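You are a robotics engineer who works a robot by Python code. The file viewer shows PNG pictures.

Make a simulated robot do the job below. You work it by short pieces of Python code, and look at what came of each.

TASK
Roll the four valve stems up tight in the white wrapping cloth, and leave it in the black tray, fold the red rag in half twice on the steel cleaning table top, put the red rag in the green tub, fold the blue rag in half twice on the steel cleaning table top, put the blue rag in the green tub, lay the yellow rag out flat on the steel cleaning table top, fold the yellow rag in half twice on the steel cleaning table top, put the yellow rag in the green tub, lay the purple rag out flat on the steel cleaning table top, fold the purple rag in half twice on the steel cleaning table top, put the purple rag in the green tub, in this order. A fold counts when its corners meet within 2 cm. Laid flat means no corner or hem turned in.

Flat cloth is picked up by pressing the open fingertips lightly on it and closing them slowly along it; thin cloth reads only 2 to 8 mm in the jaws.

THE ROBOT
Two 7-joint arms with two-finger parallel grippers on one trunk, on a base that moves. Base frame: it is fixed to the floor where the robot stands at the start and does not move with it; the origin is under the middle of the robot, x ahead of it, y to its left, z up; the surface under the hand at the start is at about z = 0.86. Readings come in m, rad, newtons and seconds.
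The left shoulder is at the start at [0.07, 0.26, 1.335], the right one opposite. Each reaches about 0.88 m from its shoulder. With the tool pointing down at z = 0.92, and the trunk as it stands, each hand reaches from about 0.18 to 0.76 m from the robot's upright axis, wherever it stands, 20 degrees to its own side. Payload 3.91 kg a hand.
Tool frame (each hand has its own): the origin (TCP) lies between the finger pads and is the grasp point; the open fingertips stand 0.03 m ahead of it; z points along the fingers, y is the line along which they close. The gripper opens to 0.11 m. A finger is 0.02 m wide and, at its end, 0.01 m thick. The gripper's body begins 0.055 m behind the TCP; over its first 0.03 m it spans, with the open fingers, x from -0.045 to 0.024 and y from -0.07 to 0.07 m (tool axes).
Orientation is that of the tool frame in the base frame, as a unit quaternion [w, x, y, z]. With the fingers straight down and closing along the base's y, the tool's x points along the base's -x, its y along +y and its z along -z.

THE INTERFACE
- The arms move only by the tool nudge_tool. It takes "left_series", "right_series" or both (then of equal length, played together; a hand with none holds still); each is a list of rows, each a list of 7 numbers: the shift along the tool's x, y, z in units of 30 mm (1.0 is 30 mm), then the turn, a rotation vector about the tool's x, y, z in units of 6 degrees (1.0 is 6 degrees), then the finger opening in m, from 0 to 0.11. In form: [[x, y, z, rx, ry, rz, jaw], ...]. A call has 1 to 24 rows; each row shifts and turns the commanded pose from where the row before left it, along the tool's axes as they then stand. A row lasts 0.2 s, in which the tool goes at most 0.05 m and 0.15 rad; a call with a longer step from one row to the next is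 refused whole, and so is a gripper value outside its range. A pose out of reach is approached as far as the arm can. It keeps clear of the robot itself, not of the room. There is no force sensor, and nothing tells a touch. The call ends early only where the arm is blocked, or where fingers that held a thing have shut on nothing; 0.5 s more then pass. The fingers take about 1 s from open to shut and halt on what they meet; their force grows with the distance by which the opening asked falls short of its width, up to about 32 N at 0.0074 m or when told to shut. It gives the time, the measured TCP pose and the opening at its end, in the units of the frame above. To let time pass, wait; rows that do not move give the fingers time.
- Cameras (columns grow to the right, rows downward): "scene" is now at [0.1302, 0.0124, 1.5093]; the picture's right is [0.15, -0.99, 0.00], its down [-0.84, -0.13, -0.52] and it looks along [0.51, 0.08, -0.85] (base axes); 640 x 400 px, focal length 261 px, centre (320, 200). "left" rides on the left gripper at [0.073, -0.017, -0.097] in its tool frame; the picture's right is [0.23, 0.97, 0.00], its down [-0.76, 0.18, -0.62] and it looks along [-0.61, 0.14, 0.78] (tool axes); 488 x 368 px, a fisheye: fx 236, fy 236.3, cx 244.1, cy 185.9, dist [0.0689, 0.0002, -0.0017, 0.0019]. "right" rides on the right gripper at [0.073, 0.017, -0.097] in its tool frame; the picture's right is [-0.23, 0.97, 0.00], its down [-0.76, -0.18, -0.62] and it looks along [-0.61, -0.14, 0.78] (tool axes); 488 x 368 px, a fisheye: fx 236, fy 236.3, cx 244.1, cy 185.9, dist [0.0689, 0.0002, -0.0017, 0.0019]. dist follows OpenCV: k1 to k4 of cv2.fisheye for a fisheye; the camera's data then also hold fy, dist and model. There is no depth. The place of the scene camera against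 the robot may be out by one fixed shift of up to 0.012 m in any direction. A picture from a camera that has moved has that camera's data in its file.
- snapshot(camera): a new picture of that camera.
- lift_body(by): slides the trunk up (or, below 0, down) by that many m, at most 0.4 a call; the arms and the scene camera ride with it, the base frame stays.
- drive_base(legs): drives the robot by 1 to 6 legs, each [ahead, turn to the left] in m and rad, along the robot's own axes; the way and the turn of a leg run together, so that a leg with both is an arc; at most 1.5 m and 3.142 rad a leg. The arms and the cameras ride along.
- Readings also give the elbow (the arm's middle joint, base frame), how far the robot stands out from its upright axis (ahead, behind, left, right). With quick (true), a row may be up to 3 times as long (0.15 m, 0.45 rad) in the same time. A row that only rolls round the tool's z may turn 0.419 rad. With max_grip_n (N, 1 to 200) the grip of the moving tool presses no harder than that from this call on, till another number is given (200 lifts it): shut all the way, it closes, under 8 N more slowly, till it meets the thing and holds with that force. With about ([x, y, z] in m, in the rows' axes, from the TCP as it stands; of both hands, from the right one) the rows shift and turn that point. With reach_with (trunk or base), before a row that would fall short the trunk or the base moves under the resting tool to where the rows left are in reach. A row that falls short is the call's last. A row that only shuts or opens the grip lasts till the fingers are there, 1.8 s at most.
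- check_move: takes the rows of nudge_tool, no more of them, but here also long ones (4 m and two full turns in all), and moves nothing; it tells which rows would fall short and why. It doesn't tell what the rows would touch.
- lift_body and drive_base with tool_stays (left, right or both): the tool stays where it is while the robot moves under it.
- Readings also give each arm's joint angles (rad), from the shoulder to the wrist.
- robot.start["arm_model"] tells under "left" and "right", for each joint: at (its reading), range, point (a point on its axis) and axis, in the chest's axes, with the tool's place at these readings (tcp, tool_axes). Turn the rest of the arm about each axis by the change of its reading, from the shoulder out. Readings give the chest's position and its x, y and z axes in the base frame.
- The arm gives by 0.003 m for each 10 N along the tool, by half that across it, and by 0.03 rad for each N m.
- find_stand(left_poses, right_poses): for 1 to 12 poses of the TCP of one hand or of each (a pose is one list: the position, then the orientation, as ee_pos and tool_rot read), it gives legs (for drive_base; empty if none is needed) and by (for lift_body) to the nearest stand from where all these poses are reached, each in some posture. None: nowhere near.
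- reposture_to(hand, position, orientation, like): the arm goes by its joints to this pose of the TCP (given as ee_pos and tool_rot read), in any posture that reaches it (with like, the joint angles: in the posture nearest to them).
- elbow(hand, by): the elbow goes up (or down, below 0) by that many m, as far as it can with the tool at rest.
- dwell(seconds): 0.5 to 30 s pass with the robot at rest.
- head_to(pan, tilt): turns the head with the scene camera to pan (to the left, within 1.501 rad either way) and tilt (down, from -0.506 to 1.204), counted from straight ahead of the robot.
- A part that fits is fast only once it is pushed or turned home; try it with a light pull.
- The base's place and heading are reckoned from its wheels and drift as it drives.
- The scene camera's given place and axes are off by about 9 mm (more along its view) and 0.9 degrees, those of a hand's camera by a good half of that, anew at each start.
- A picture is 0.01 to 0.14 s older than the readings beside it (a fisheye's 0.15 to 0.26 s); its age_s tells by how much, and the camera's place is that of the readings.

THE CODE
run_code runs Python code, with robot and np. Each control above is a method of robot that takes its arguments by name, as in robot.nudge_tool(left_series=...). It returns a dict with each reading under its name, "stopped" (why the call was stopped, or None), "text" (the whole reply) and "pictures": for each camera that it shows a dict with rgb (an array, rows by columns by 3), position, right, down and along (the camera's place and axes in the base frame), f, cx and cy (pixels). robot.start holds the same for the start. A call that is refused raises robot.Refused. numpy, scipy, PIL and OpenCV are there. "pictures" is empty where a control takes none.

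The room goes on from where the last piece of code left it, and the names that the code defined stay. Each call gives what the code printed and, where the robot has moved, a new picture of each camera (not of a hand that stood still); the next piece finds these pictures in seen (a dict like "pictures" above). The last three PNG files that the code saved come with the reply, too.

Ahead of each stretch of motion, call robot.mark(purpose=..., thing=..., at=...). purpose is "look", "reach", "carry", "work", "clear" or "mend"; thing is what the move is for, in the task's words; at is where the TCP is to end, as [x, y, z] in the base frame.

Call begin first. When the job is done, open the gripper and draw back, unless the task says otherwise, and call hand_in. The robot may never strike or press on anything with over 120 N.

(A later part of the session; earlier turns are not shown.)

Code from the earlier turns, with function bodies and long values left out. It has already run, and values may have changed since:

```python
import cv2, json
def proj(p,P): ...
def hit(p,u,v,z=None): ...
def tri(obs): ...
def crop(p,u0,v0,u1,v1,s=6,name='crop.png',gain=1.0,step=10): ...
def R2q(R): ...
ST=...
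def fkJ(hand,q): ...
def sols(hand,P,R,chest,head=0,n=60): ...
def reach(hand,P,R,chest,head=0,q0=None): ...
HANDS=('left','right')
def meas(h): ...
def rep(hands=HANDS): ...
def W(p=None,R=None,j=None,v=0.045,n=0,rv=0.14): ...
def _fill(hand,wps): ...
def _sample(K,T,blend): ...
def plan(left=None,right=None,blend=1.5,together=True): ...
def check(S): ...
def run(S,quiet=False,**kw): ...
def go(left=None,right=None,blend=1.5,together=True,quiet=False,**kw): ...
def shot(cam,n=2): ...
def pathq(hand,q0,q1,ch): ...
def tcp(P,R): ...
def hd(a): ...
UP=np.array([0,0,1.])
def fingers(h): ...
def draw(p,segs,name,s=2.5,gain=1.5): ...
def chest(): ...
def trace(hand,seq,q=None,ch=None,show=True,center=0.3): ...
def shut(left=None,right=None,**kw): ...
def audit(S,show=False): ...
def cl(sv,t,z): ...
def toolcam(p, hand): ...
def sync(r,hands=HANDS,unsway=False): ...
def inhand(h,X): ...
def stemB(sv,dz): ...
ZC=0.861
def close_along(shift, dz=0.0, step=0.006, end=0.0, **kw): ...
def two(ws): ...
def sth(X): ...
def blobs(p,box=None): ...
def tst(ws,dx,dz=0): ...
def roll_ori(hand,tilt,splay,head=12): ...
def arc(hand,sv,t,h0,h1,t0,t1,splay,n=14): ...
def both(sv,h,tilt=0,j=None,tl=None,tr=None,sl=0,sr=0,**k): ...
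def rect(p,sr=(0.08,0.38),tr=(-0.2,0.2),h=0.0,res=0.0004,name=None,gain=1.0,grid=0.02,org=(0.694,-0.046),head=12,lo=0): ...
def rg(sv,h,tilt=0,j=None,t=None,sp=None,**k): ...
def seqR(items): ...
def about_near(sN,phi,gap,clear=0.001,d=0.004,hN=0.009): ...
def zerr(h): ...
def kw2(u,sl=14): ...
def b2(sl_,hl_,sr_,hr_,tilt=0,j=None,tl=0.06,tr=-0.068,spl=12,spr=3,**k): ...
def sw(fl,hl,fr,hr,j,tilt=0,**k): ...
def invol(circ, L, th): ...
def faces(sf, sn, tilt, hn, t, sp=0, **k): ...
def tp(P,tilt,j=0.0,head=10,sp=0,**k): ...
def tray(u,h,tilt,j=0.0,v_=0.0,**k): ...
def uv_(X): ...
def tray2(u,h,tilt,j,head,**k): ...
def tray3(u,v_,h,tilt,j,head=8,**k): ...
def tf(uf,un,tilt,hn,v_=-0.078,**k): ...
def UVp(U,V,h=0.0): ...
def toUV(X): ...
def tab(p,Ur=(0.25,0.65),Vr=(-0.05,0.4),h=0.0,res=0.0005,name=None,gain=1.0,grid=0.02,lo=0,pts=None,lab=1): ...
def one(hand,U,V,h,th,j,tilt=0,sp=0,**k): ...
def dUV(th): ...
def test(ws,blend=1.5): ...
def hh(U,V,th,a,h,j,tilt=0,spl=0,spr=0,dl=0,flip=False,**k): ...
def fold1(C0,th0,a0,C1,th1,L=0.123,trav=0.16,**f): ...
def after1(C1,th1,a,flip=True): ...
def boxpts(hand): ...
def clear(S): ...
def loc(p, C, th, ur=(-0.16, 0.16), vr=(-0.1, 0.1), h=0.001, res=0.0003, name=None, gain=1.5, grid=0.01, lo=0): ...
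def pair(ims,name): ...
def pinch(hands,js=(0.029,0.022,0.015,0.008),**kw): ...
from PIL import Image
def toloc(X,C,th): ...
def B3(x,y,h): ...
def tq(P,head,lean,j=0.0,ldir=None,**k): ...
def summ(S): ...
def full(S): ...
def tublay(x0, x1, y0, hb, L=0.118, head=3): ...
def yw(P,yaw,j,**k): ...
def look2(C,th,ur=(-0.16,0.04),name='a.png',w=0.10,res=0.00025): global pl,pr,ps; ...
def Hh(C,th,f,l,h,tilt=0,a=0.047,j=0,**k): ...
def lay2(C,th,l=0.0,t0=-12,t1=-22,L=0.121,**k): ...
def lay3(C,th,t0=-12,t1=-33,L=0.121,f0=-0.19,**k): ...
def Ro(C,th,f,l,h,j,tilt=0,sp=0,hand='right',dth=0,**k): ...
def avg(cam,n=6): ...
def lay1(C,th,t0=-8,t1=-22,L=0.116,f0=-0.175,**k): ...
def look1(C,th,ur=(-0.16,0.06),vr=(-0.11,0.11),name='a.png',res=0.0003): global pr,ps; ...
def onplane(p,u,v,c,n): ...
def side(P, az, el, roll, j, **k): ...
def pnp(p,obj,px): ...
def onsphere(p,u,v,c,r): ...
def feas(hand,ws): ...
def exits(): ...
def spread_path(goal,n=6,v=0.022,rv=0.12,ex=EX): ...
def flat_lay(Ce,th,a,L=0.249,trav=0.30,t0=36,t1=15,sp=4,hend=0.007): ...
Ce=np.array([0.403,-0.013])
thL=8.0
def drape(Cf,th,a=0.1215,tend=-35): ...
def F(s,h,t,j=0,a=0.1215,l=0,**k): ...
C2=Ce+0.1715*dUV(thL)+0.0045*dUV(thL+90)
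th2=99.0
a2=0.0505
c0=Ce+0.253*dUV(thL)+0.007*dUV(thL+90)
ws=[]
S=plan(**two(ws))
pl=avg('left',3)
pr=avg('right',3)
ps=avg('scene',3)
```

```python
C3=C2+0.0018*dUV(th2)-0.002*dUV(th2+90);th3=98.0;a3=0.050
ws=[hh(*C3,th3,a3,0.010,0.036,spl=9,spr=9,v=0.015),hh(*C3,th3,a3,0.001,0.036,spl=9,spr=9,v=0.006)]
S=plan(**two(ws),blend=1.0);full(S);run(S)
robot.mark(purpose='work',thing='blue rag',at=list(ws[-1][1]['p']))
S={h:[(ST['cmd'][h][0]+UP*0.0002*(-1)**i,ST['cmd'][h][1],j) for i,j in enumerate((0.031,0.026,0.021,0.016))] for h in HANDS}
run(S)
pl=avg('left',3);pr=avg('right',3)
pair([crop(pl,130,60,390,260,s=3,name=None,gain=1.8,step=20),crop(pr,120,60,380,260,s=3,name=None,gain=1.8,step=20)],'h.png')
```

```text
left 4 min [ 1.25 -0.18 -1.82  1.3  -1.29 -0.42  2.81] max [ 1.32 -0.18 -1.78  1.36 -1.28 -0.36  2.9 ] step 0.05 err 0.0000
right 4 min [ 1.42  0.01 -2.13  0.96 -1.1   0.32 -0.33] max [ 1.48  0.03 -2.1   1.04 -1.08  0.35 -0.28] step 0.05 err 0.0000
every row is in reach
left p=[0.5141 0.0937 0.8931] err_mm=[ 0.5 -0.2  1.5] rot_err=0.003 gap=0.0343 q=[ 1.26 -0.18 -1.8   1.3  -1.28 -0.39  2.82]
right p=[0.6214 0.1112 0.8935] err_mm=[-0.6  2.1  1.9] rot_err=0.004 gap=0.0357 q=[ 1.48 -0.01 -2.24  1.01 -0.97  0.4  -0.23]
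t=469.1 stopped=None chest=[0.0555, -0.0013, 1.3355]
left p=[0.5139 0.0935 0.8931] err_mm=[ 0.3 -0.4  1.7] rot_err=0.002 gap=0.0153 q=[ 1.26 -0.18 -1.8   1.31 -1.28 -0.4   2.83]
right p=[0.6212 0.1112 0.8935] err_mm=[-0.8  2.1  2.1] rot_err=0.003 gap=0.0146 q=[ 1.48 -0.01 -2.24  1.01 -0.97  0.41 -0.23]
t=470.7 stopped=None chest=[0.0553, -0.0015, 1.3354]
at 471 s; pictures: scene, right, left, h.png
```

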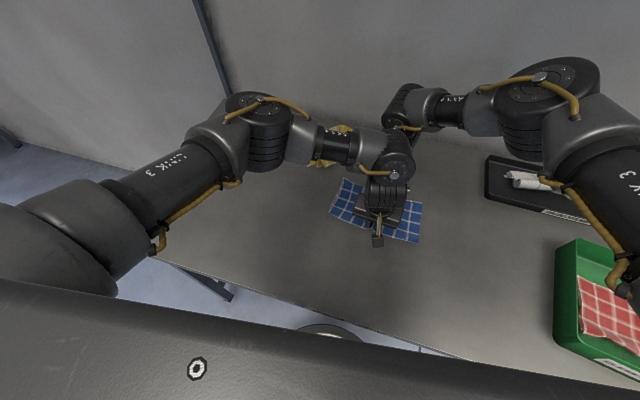

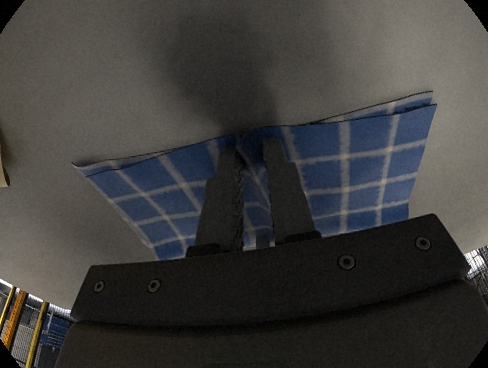

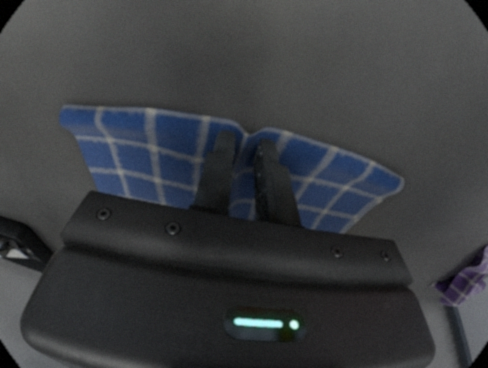

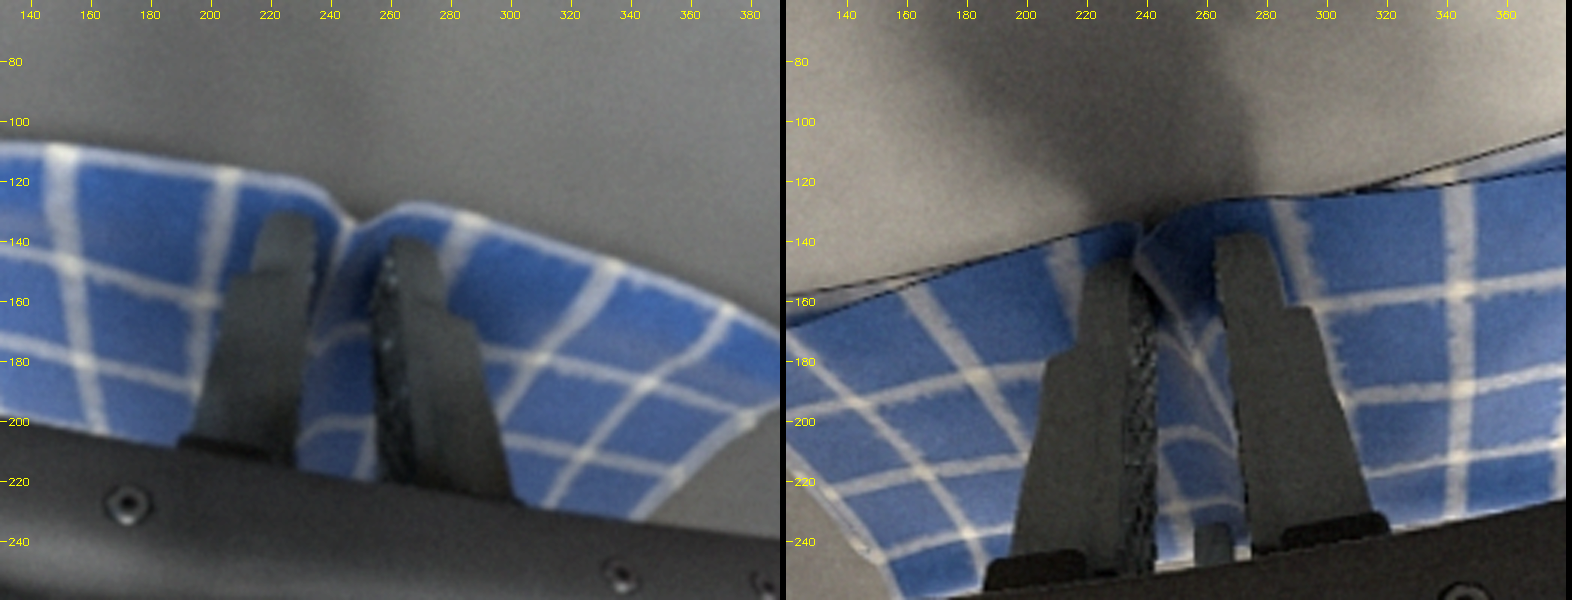

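```python
pinch(HANDS,js=(0.011,0.006))
ws=[hh(*C3,th3,a3+0.0005,0.012,0,spl=9,spr=9,v=0.01),hh(*C3,th3,a3+0.001,0.04,0,spl=9,spr=9,v=0.02)]
go(**two(ws),blend=1.0)
pl=avg('left',3);pr=avg('right',3)
pair([crop(pl,90,40,430,260,s=2.4,name=None,gain=1.8,step=20),crop(pr,80,40,420,260,s=2.4,name=None,gain=1.8,step=20)],'h.png')
```

```text
left p=[0.5135 0.0937 0.893 ] err_mm=[-0.1 -0.2  1.6] rot_err=0.006 gap=0.0020 q=[ 1.26 -0.18 -1.8   1.31 -1.28 -0.4   2.83]
right p=[0.6207 0.1113 0.8935] err_mm=[-1.3  2.2  2.1] rot_err=0.005 gap=0.0024 q=[ 1.48 -0.01 -2.24  1.02 -0.97  0.4  -0.22]
t=472.4 stopped=None chest=[0.0555, -0.0013, 1.3355]
left p=[0.5136 0.0934 0.9309] err_mm=[ 1.  -0.3  0.3] rot_err=0.004 gap=0.0020 q=[ 1.33 -0.17 -1.76  1.4  -1.35 -0.36  2.92]
right p=[0.6215 0.1106 0.9305] err_mm=[-1.4  1.4 -0.1] rot_err=0.004 gap=0.0024 q=[ 1.55  0.03 -2.19  1.11 -1.02  0.4  -0.19]
t=473.7 stopped=None chest=[0.0564, -0.0012, 1.3353]
at 474 s; pictures: scene, right, left, h.png
```

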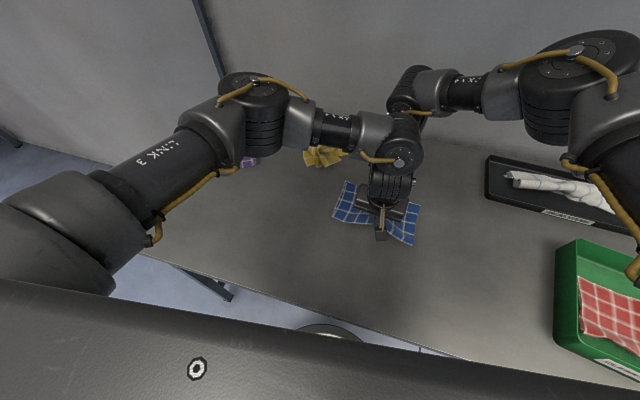

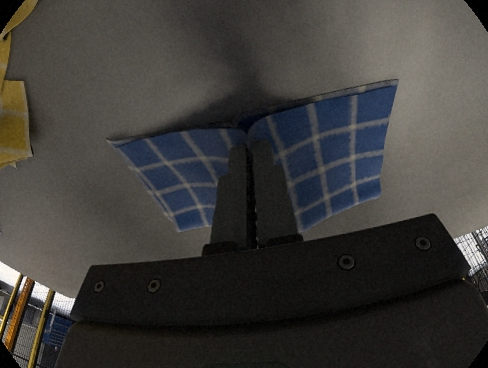

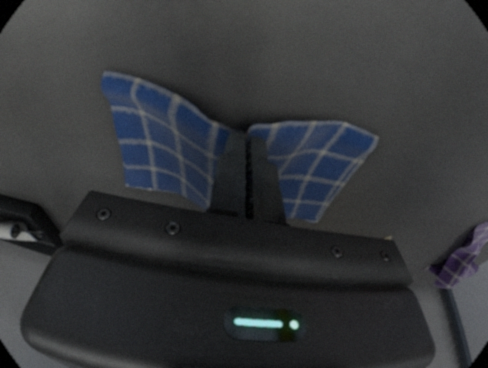

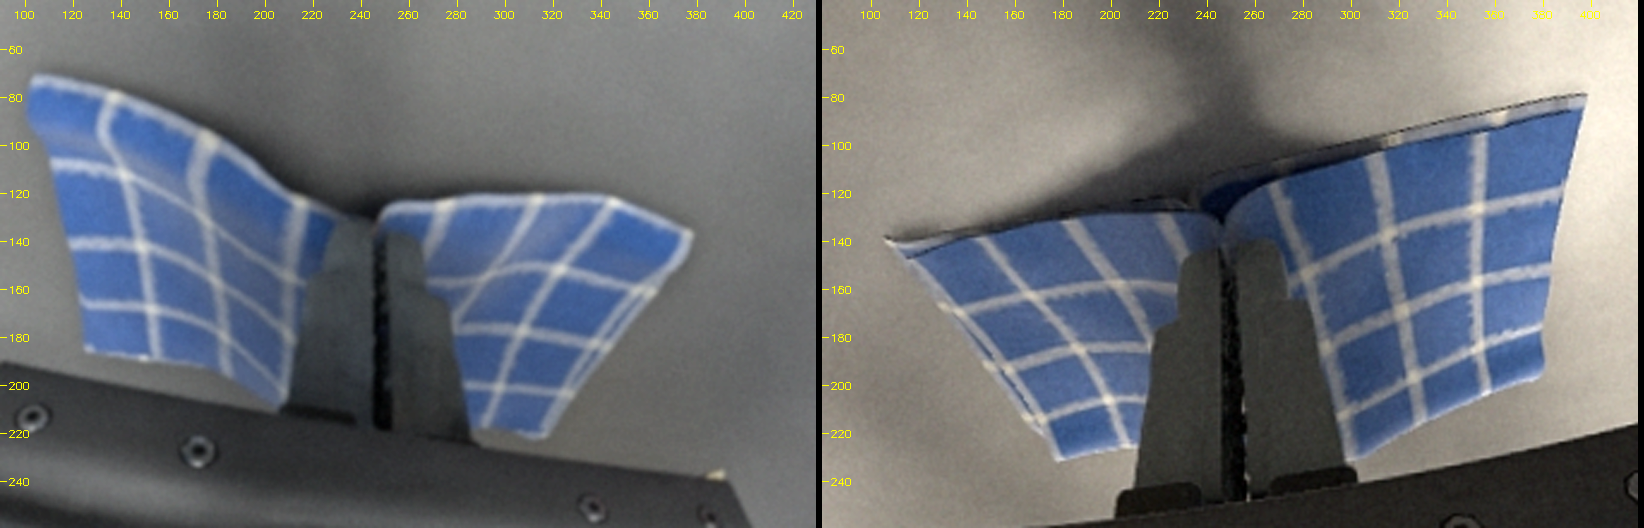

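```python
pr=avg('right',8)
im=crop(pr,190,85,320,175,s=10,name=None,gain=1.0,step=10)
im=(255*(im/255.)**0.55*1.15).clip(0,255).astype(np.uint8)
for h_,col in((0.0,(255,0,0)),(0.02,(0,255,0)),(0.04,(255,255,0))):
    for f_ in np.arange(-0.05,0.051,0.01):
        X=UVp(*(C3+f_*dUV(th3)-0.064*dUV(th3+90)),h_);u,v=proj(pr,X);cv2.circle(im,(int((u-190+.5)*10),int((v-85+.5)*10)),4 if abs(f_)>1e-6 else 7,col,1)
Image.fromarray(im).save('h.png')
```

```text
at 474 s; pictures: h.png
```

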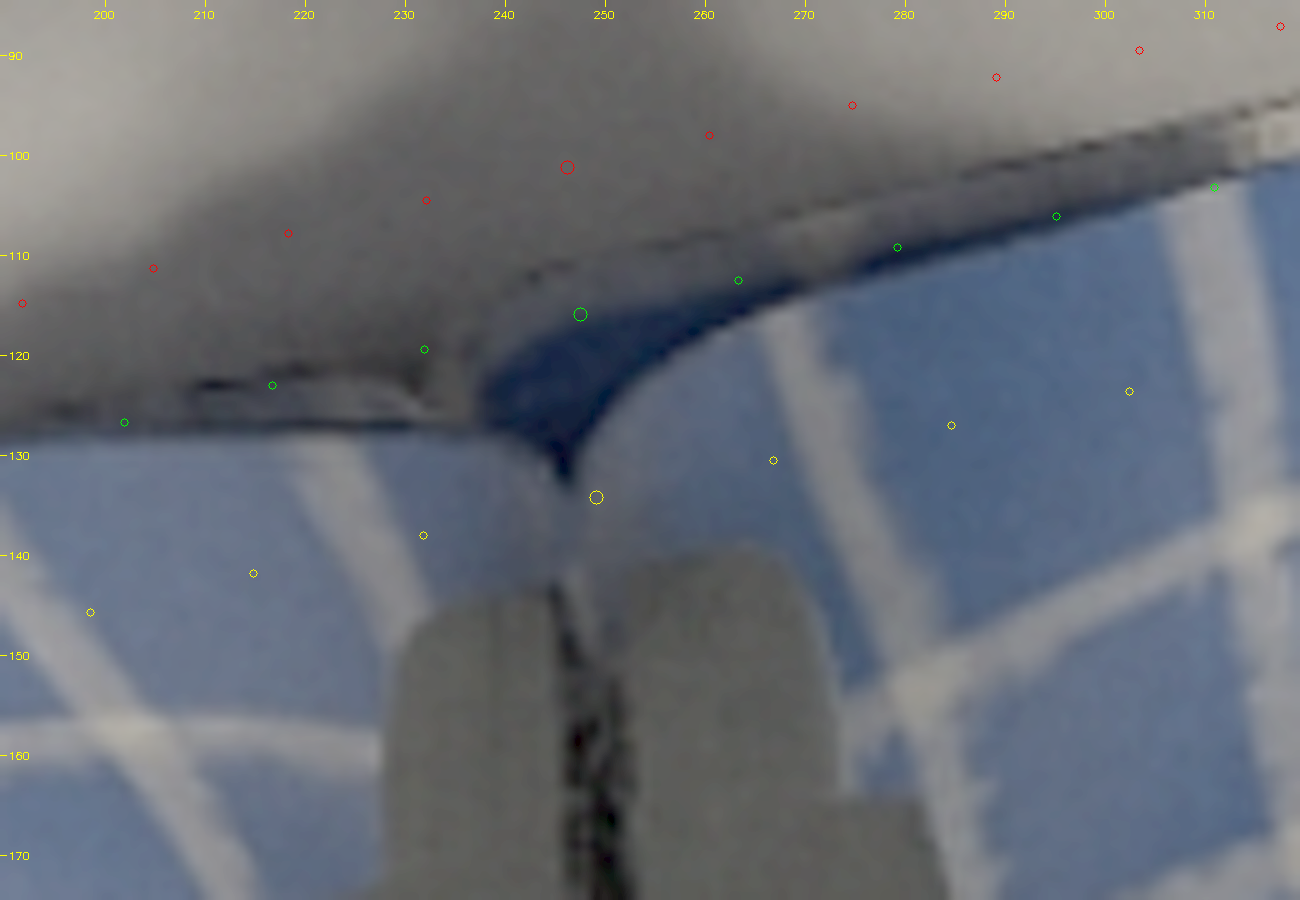

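```python
robot.mark(purpose='mend',thing='blue rag',at=list(hh(*C3,th3,a3,0.001,0,spl=9,spr=9)[1]['p']))
def LR(hl,hr,jr,fr=0.0,**k):
    l=hh(*C3,th3,a3+0.0005,hl,0,spl=9,spr=9,**k)[0];r=hh(*(C3+fr*dUV(th3)),th3,a3+0.0005,hr,jr,spl=9,spr=9,**k)[1];return (l,r)
go(**two([LR(0.013,0.013,0.0,v=0.015)]),blend=1.0)
go(**two([LR(0.013,0.014,0.03,0.001,n=3),LR(0.013,0.001,0.032,0.001,v=0.008)]),blend=1.0)
pr=avg('right',4)
S={'right':[(ST['cmd']['right'][0]+UP*0.0002*(-1)**i,ST['cmd']['right'][1],j) for i,j in enumerate((0.027,0.022,0.017))]}
run(S)
pr2=avg('right',4)
gm=lambda im:(255*(im/255.)**0.6*1.15).clip(0,255).astype(np.uint8)
pair([gm(crop(q,190,100,310,220,s=6,name=None,step=10)) for q in(pr,pr2)],'h.png')
```

```text
left p=[0.5142 0.0935 0.9038] err_mm=[ 1.1 -0.3  0.2] rot_err=0.002 gap=0.0020 q=[ 1.29 -0.18 -1.79  1.34 -1.3  -0.39  2.86]
right p=[0.6218 0.1103 0.9034] err_mm=[-0.7  1.1 -0.2] rot_err=0.006 gap=0.0024 q=[ 1.5   0.   -2.22  1.04 -0.99  0.39 -0.22]
t=474.6 stopped=None chest=[0.0564, -0.0013, 1.3353]
left p=[0.514  0.0936 0.9042] err_mm=[ 0.9 -0.2  0.6] rot_err=0.004 gap=0.0020 q=[ 1.29 -0.18 -1.79  1.34 -1.3  -0.39  2.86]
right p=[0.6215 0.1123 0.8932] err_mm=[-0.8  2.1  1.6] rot_err=0.004 gap=0.0299 q=[ 1.47 -0.01 -2.23  1.   -0.98  0.4  -0.23]
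t=476.5 stopped=None chest=[0.0561, -0.0013, 1.3353]
right p=[0.6215 0.1119 0.8932] err_mm=[-0.8  1.7  1.4] rot_err=0.003 gap=0.0163 q=[ 1.48 -0.01 -2.23  1.01 -0.98  0.39 -0.23]
t=477.9 stopped=None chest=[0.0561, -0.0013, 1.3353]
at 478 s; pictures: scene, right, left, h.png
```

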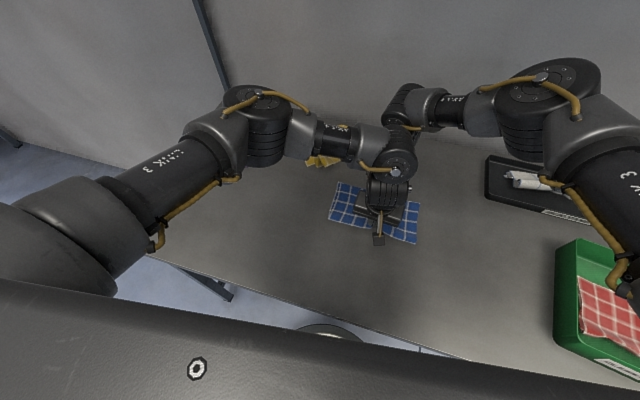

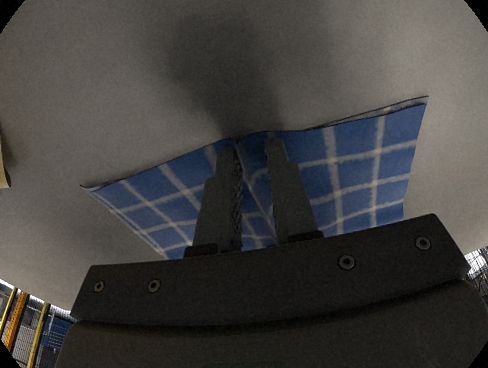

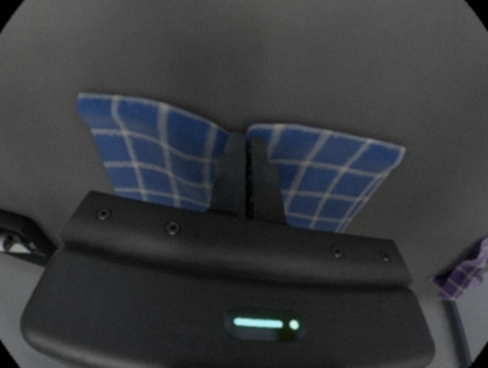

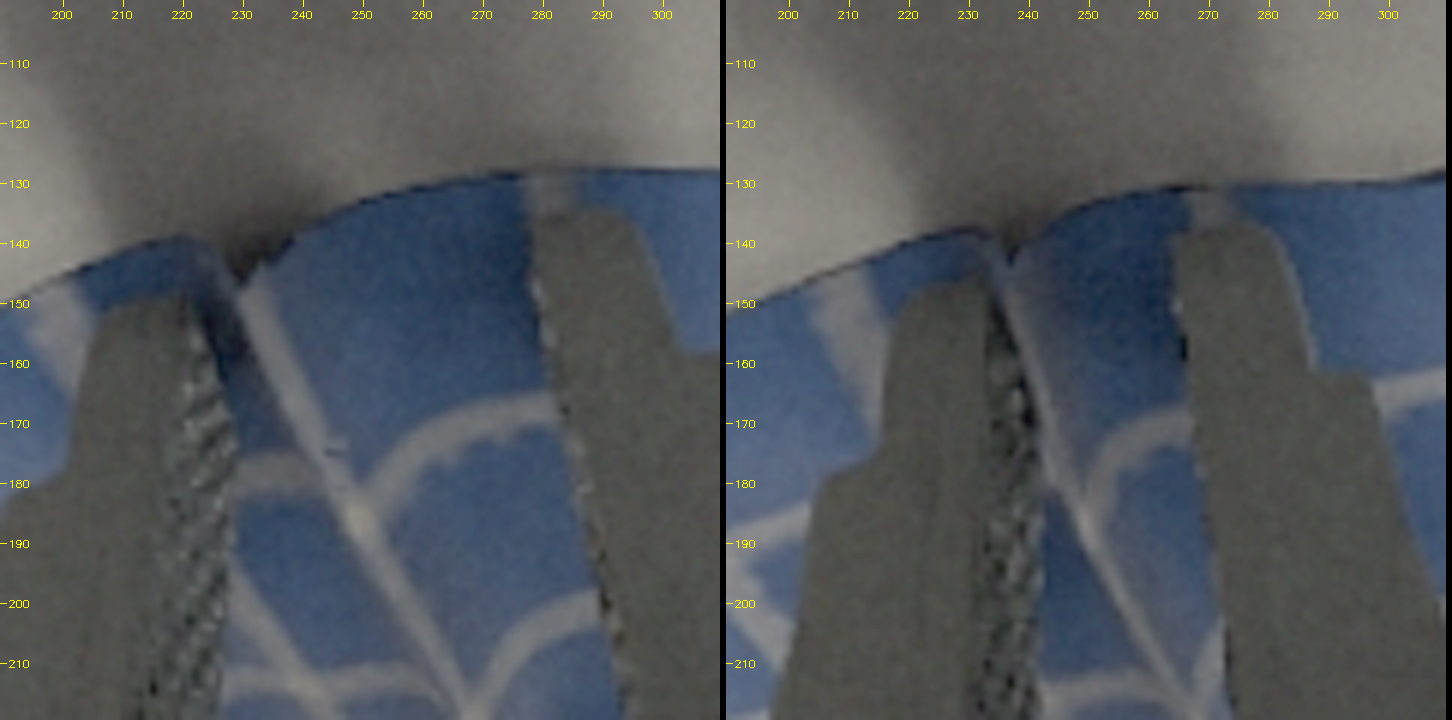

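```python
pinch(['right'],js=(0.012,0.007))
robot.mark(purpose='work',thing='blue rag',at=list(LR(0.05,0.04,0)[1]['p']))
go(**two([LR(0.023,0.012,0,0.001,v=0.01),LR(0.051,0.04,0,0.001,v=0.02)]),blend=1.0)
pl=avg('left',3);pr=avg('right',6)
pair([crop(pl,90,40,430,260,s=2.4,name=None,gain=1.8,step=20),crop(pr,80,40,420,260,s=2.4,name=None,gain=1.8,step=20)],'h.png')
Image.fromarray(gm(crop(pr,190,85,320,175,s=8,name=None,step=10))).save('a.png')
```

```text
right p=[0.6213 0.1122 0.8932] err_mm=[-1.   2.   1.4] rot_err=0.004 gap=0.0024 q=[ 1.47 -0.02 -2.23  1.   -0.99  0.41 -0.24]
t=479.5 stopped=None chest=[0.0559, -0.0014, 1.3353]
left p=[0.5141 0.0934 0.9413] err_mm=[ 1.  -0.4 -0.3] rot_err=0.005 gap=0.0020 q=[ 1.39 -0.18 -1.8   1.42 -1.32 -0.31  2.96]
right p=[0.6214 0.1115 0.9305] err_mm=[-0.9  1.3 -0.1] rot_err=0.005 gap=0.0024 q=[ 1.55  0.02 -2.19  1.09 -1.03  0.4  -0.21]
t=480.8 stopped=None chest=[0.0565, -0.0014, 1.3359]
at 481 s; pictures: scene, right, left, h.png, a.png
```

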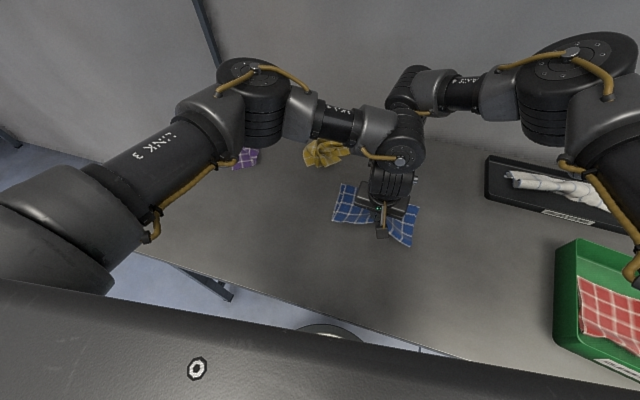

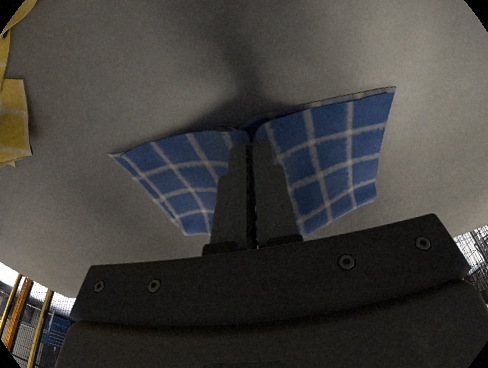

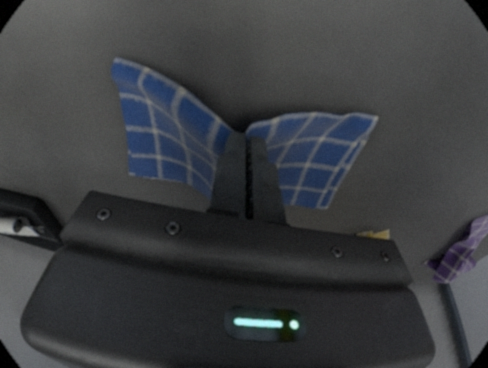

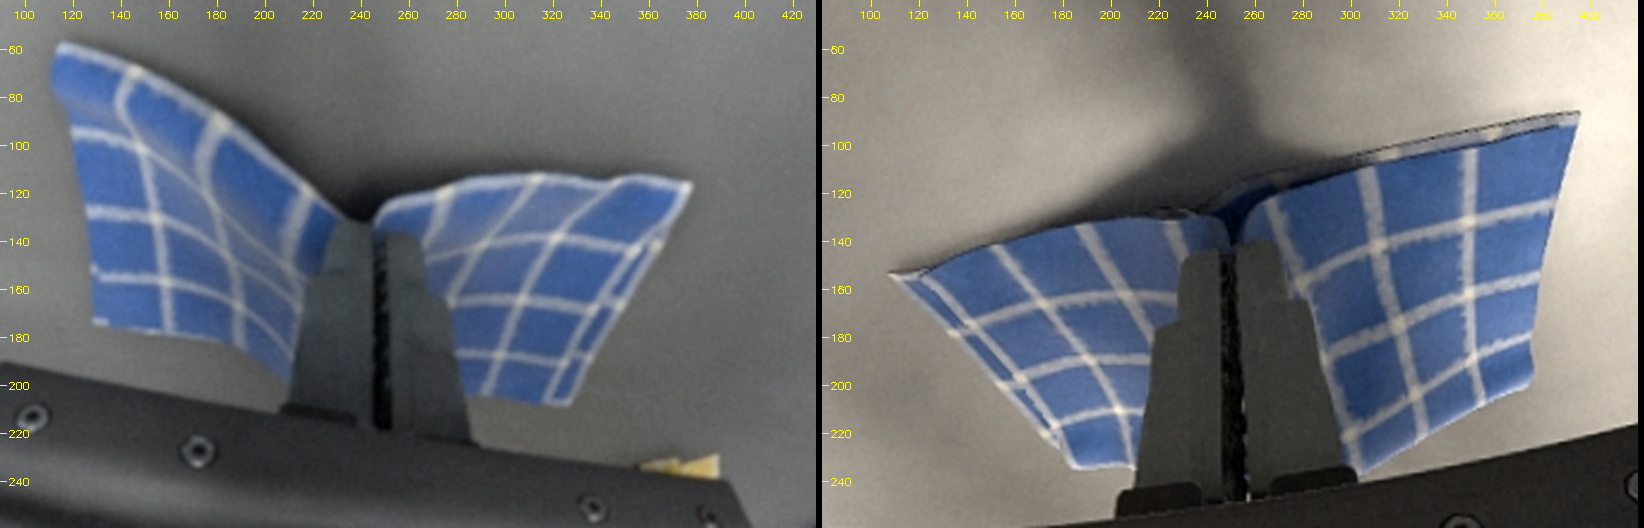

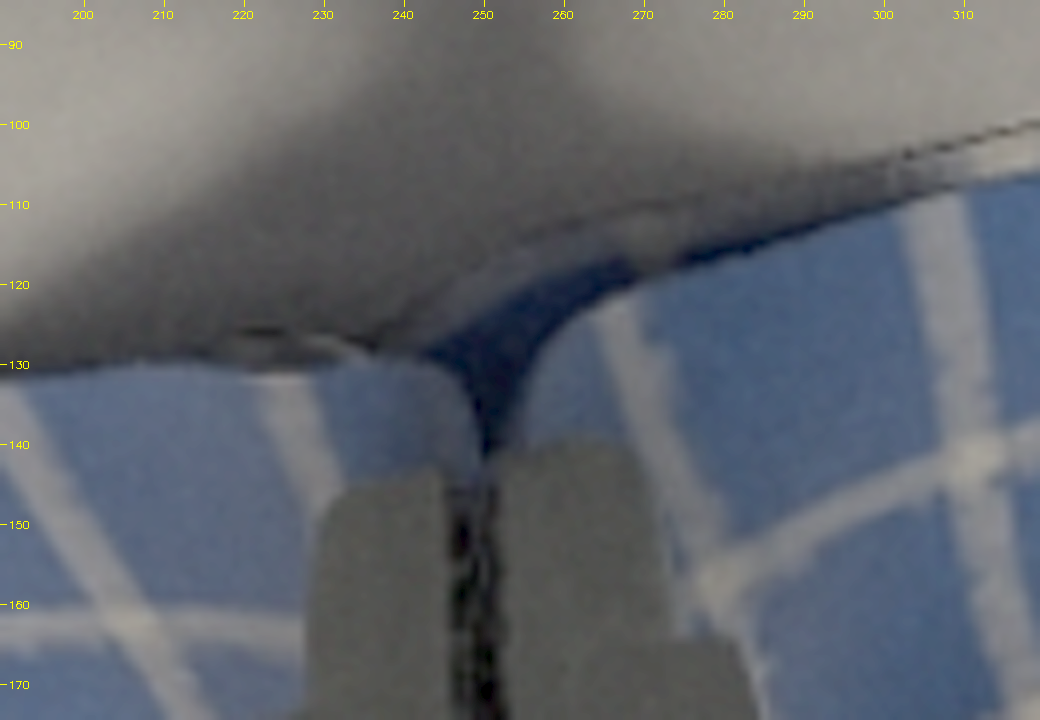

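```python
def H2(C,th,f,l,h,tilt=0,a=0.0505,j=0,dl=0.011,sp=9,**k):
    L_,R_=hh(*(np.array(C)+f*dUV(th)+l*dUV(th+90)),th,a,h,j,tilt=tilt,spl=sp,spr=sp,**k)
    ax=roll_ori('left',tilt,0,head=th)[:,2];L_['p']=L_['p']-dl*ax;return (L_,R_)
C4=np.array([0.535,0.05]);th4=25
ws=[H2(C3,94,0,0,0.075,v=0.02),H2(C3-[0.01,0],86,0,0,0.112,v=0.02),H2(C3-[0.03,0],76,0,0,0.135,v=0.02)]
S=plan(**two(ws));full(S);run(S)
pl=avg('left',3);pr=avg('right',6)
pair([gm(crop(pl,150,20,370,200,s=3.6,name=None,step=20)),gm(crop(pr,140,20,360,200,s=3.6,name=None,step=20))],'h.png')
ps=avg('scene',3);crop(ps,300,150,460,290,s=6,name='a.png',gain=1.5,step=20);
```

```text
left 7 min [ 1.44 -0.18 -1.91  1.46 -1.27 -0.25  2.85] max [ 1.73 -0.11 -1.86  1.79 -1.14 -0.07  2.98] step 0.07 err 0.0000
right 7 min [ 1.54  0.04 -2.13  1.1  -1.09  0.33 -0.22] max [ 1.74  0.22 -2.07  1.54 -1.05  0.37  0.37] step 0.14 err 0.0000
every row is in reach
left p=[0.4859 0.1089 1.0362] err_mm=[ 1.   0.3 -0.4] rot_err=0.004 gap=0.0020 q=[ 1.65 -0.08 -1.81  1.77 -1.27 -0.12  2.81]
right p=[0.5917 0.0837 1.0258] err_mm=[-0.3  1.8  0.2] rot_err=0.004 gap=0.0024 q=[ 1.68  0.24 -1.96  1.52 -1.17  0.27  0.32]
t=482.7 stopped=None chest=[0.0566, -0.001, 1.3377]
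at 483 s; pictures: scene, right, left, h.png, a.png
```

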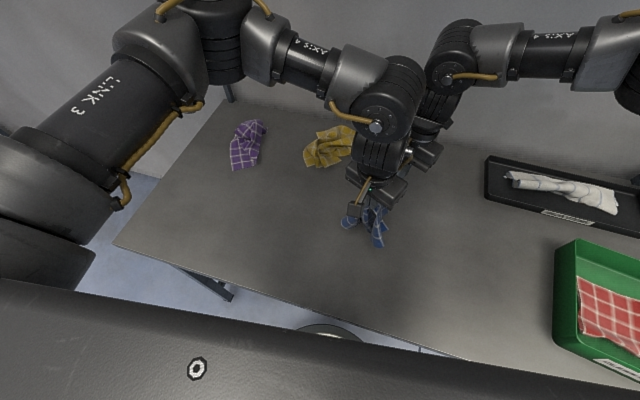

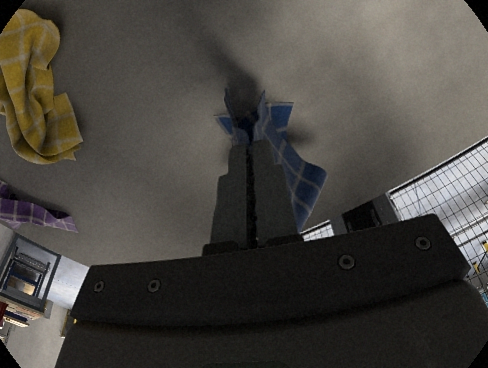

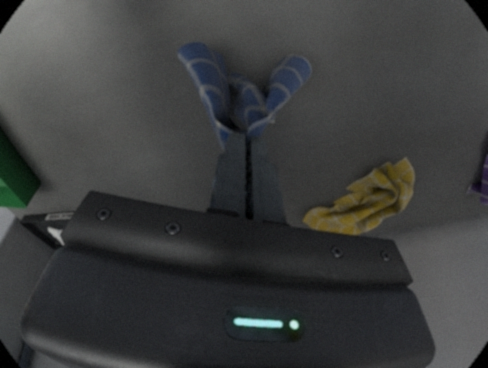

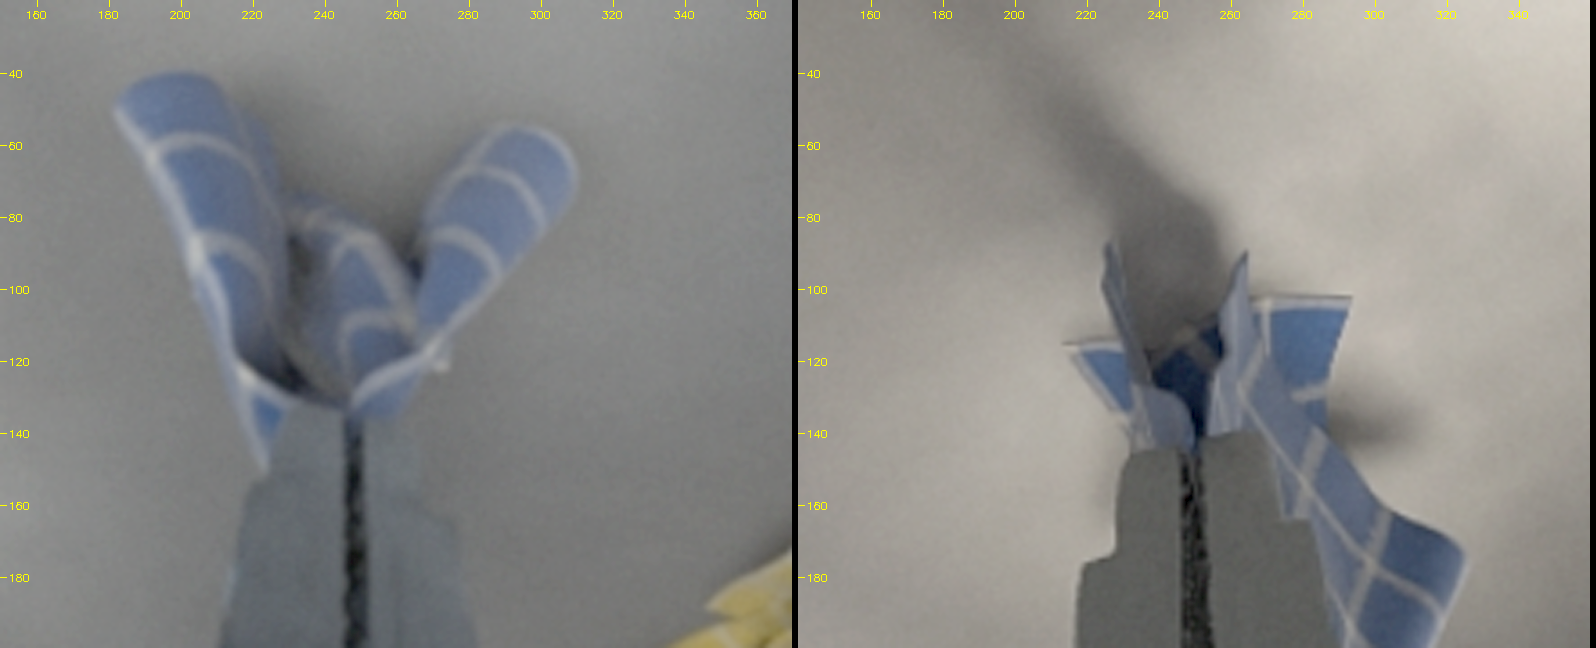

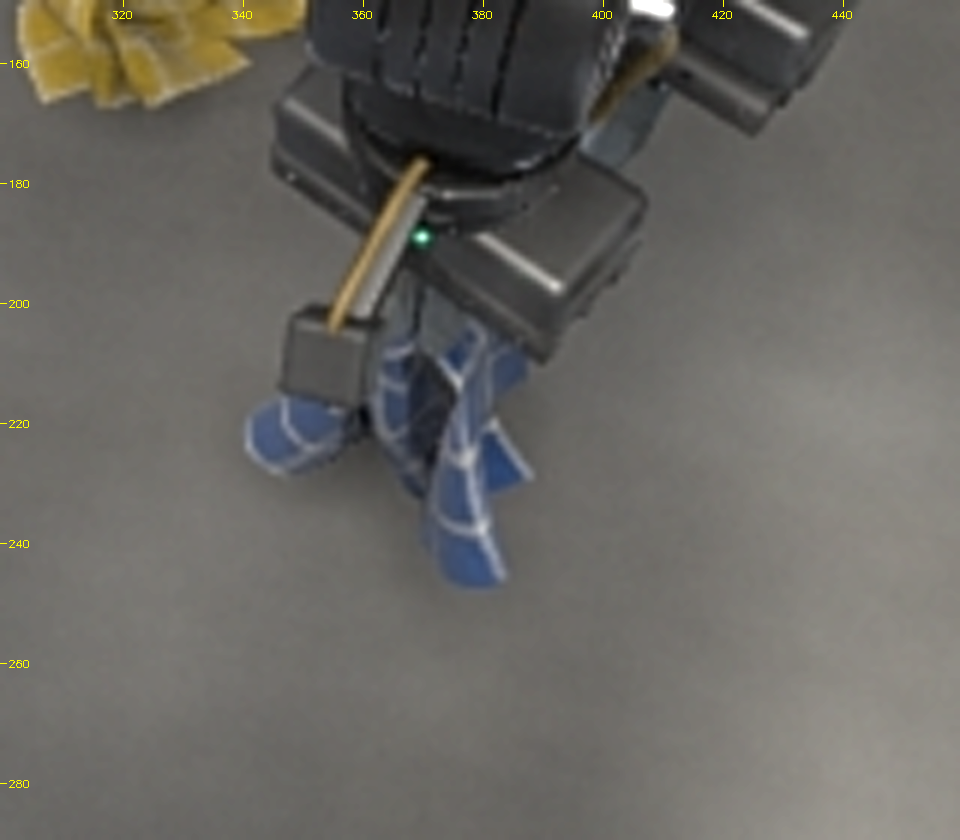

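```python
pl=avg('left',6);pr=avg('right',8);ps=avg('scene',6)
for n,(u,v) in dict(LL=(213,115),LR=(294,102),LLe=(232,115.5),LRe=(268,102)).items(): print(n,np.round(toUV(hit(pr,u,v,ZC+0.002)),3))
print('LR tri',(lambda t:(np.round(toUV(t[0]),3),t[1]))(tri([(pr,294,102),(ps,388,229)])))
for h in HANDS: p,R=ST['cmd'][h];print(h,np.round(toUV(p+0.03*R[:,2]),3))
Image.fromarray(gm(crop(pr,190,70,340,240,s=6,name=None,step=10))).save('a.png')
Image.fromarray(gm(crop(pl,170,30,330,160,s=7,name=None,step=10))).save('b.png')
Image.fromarray(gm(crop(ps,330,190,410,260,s=12,name=None,step=10))).save('h.png')
```

```text
LL [0.576 0.02  0.002]
LR [ 0.53  -0.062  0.002]
LLe [0.561 0.004 0.002]
LRe [ 0.549 -0.039  0.002]
LR tri (array([ 0.529, -0.062,  0.001]), [np.float64(0.0003), np.float64(0.0003)])
left [0.501 0.003 0.146]
right [ 0.592 -0.041  0.135]
at 483 s; pictures: a.png, b.png, h.png
```

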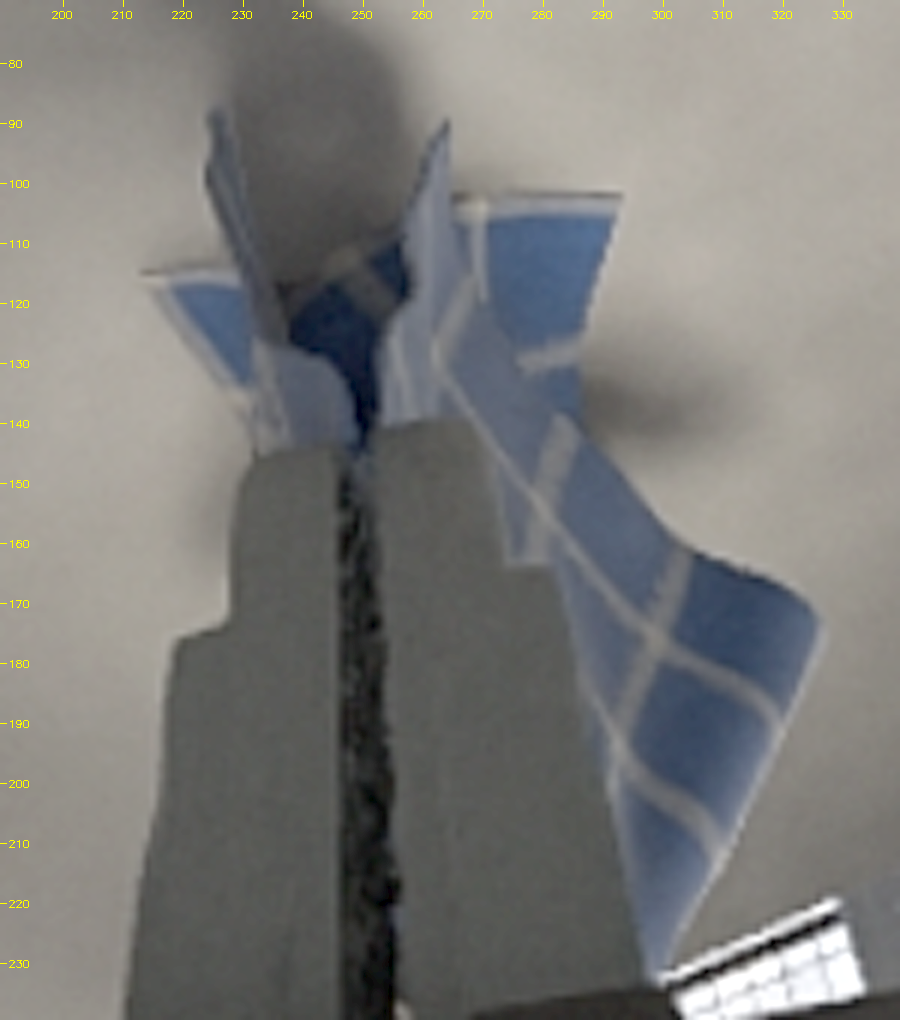

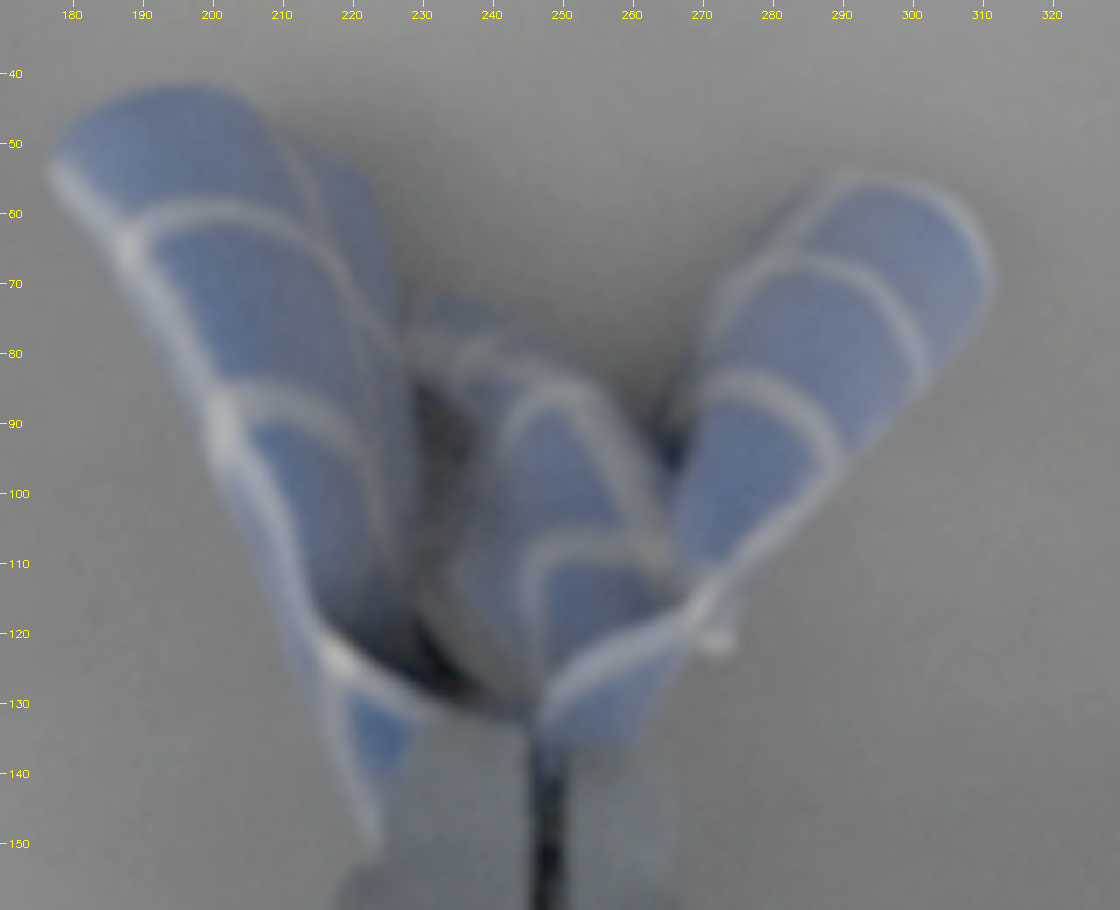

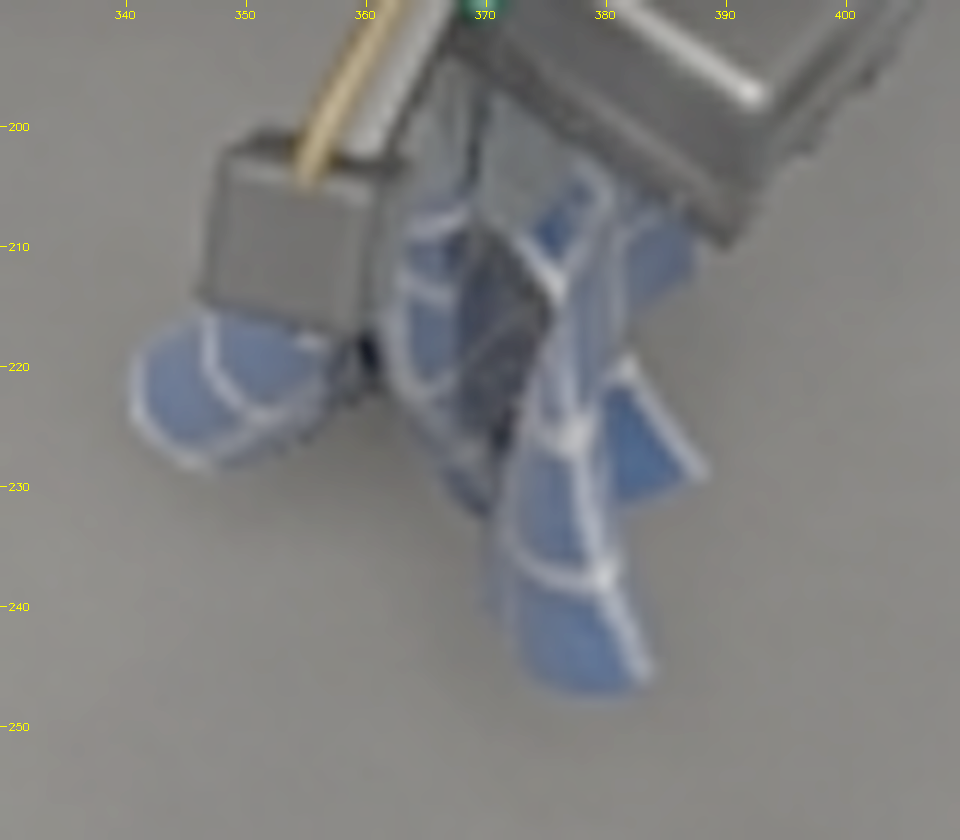

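```python
Cb=np.array([0.478,0.018])
w1=H2(Cb,68,0,0,0.118,v=0.022)
pL=w1[0]['p'];RL=w1[0]['R']
left=[w1[0],W(pL+UP*0.003,RL,0.022,n=2.5),one('left',0.44,0.10,0.165,55,0.03,sp=9,v=0.035),one('left',0.47,0.19,0.14,25,0.034,sp=9,v=0.035),one('left',0.52,0.17,0.09,0,0.034,sp=10,v=0.035)]
right=[w1[1],W(w1[1]['p'],w1[1]['R'],0,n=2.5),one('right',0.505,-0.002,0.112,62,0,sp=8,v=0.02),one('right',0.455,0.015,0.08,50,0,sp=5,v=0.02),one('right',0.415,0.025,0.035,40,0,sp=4,v=0.02)]
S=plan(left,right);full(S);print(clear(S))
```

```text
left 17 min [ 1.6  -0.1  -1.99  1.75 -1.14 -0.21  1.02] max [ 1.81  0.44 -1.91  2.19 -1.03  0.05  2.89] step 0.24 err 0.0000
right 17 min [ 1.47  0.01 -2.05  1.57 -1.09 -0.24  0.39] max [ 1.73  0.23 -2.    1.93 -1.03  0.3   1.53] step 0.10 err 0.0000
every row is in reach
[0.04  0.04  0.04  0.04  0.04  0.041 0.042 0.045 0.052 0.056 0.06  0.069 0.076 0.072 0.067 0.067 0.068]
at 483 s; pictures: scene
```

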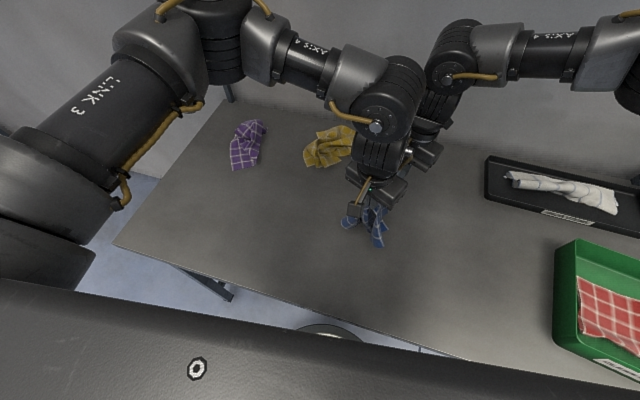

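```python
robot.mark(purpose='mend',thing='blue rag',at=list(right[-1]['p']))
run(S)
pl=avg('left',4);pr=avg('right',4);ps=avg('scene',4)
pair([tab(pl,(0.36,0.64),(-0.12,0.16),res=0.0005,gain=1.7),tab(pr,(0.36,0.64),(-0.12,0.16),res=0.0005,gain=1.7),tab(ps,(0.36,0.64),(-0.12,0.16),res=0.0005,gain=1.6)],'a.png')
```

```text
left p=[0.4742 0.2789 0.9802] err_mm=[ 0.9 -0.7 -0.3] rot_err=0.003 gap=0.0323 q=[ 1.62  0.34 -2.01  1.75 -1.    0.07  1.03]
right p=[0.401  0.1108 0.9258] err_mm=[-1.1  1.7 -0.1] rot_err=0.007 gap=0.0020 q=[ 1.4   0.04 -1.92  1.91 -1.22 -0.27  1.49]
t=487.1 stopped=None chest=[0.0565, -0.0016, 1.3358]
at 487 s; pictures: scene, right, left, a.png
```

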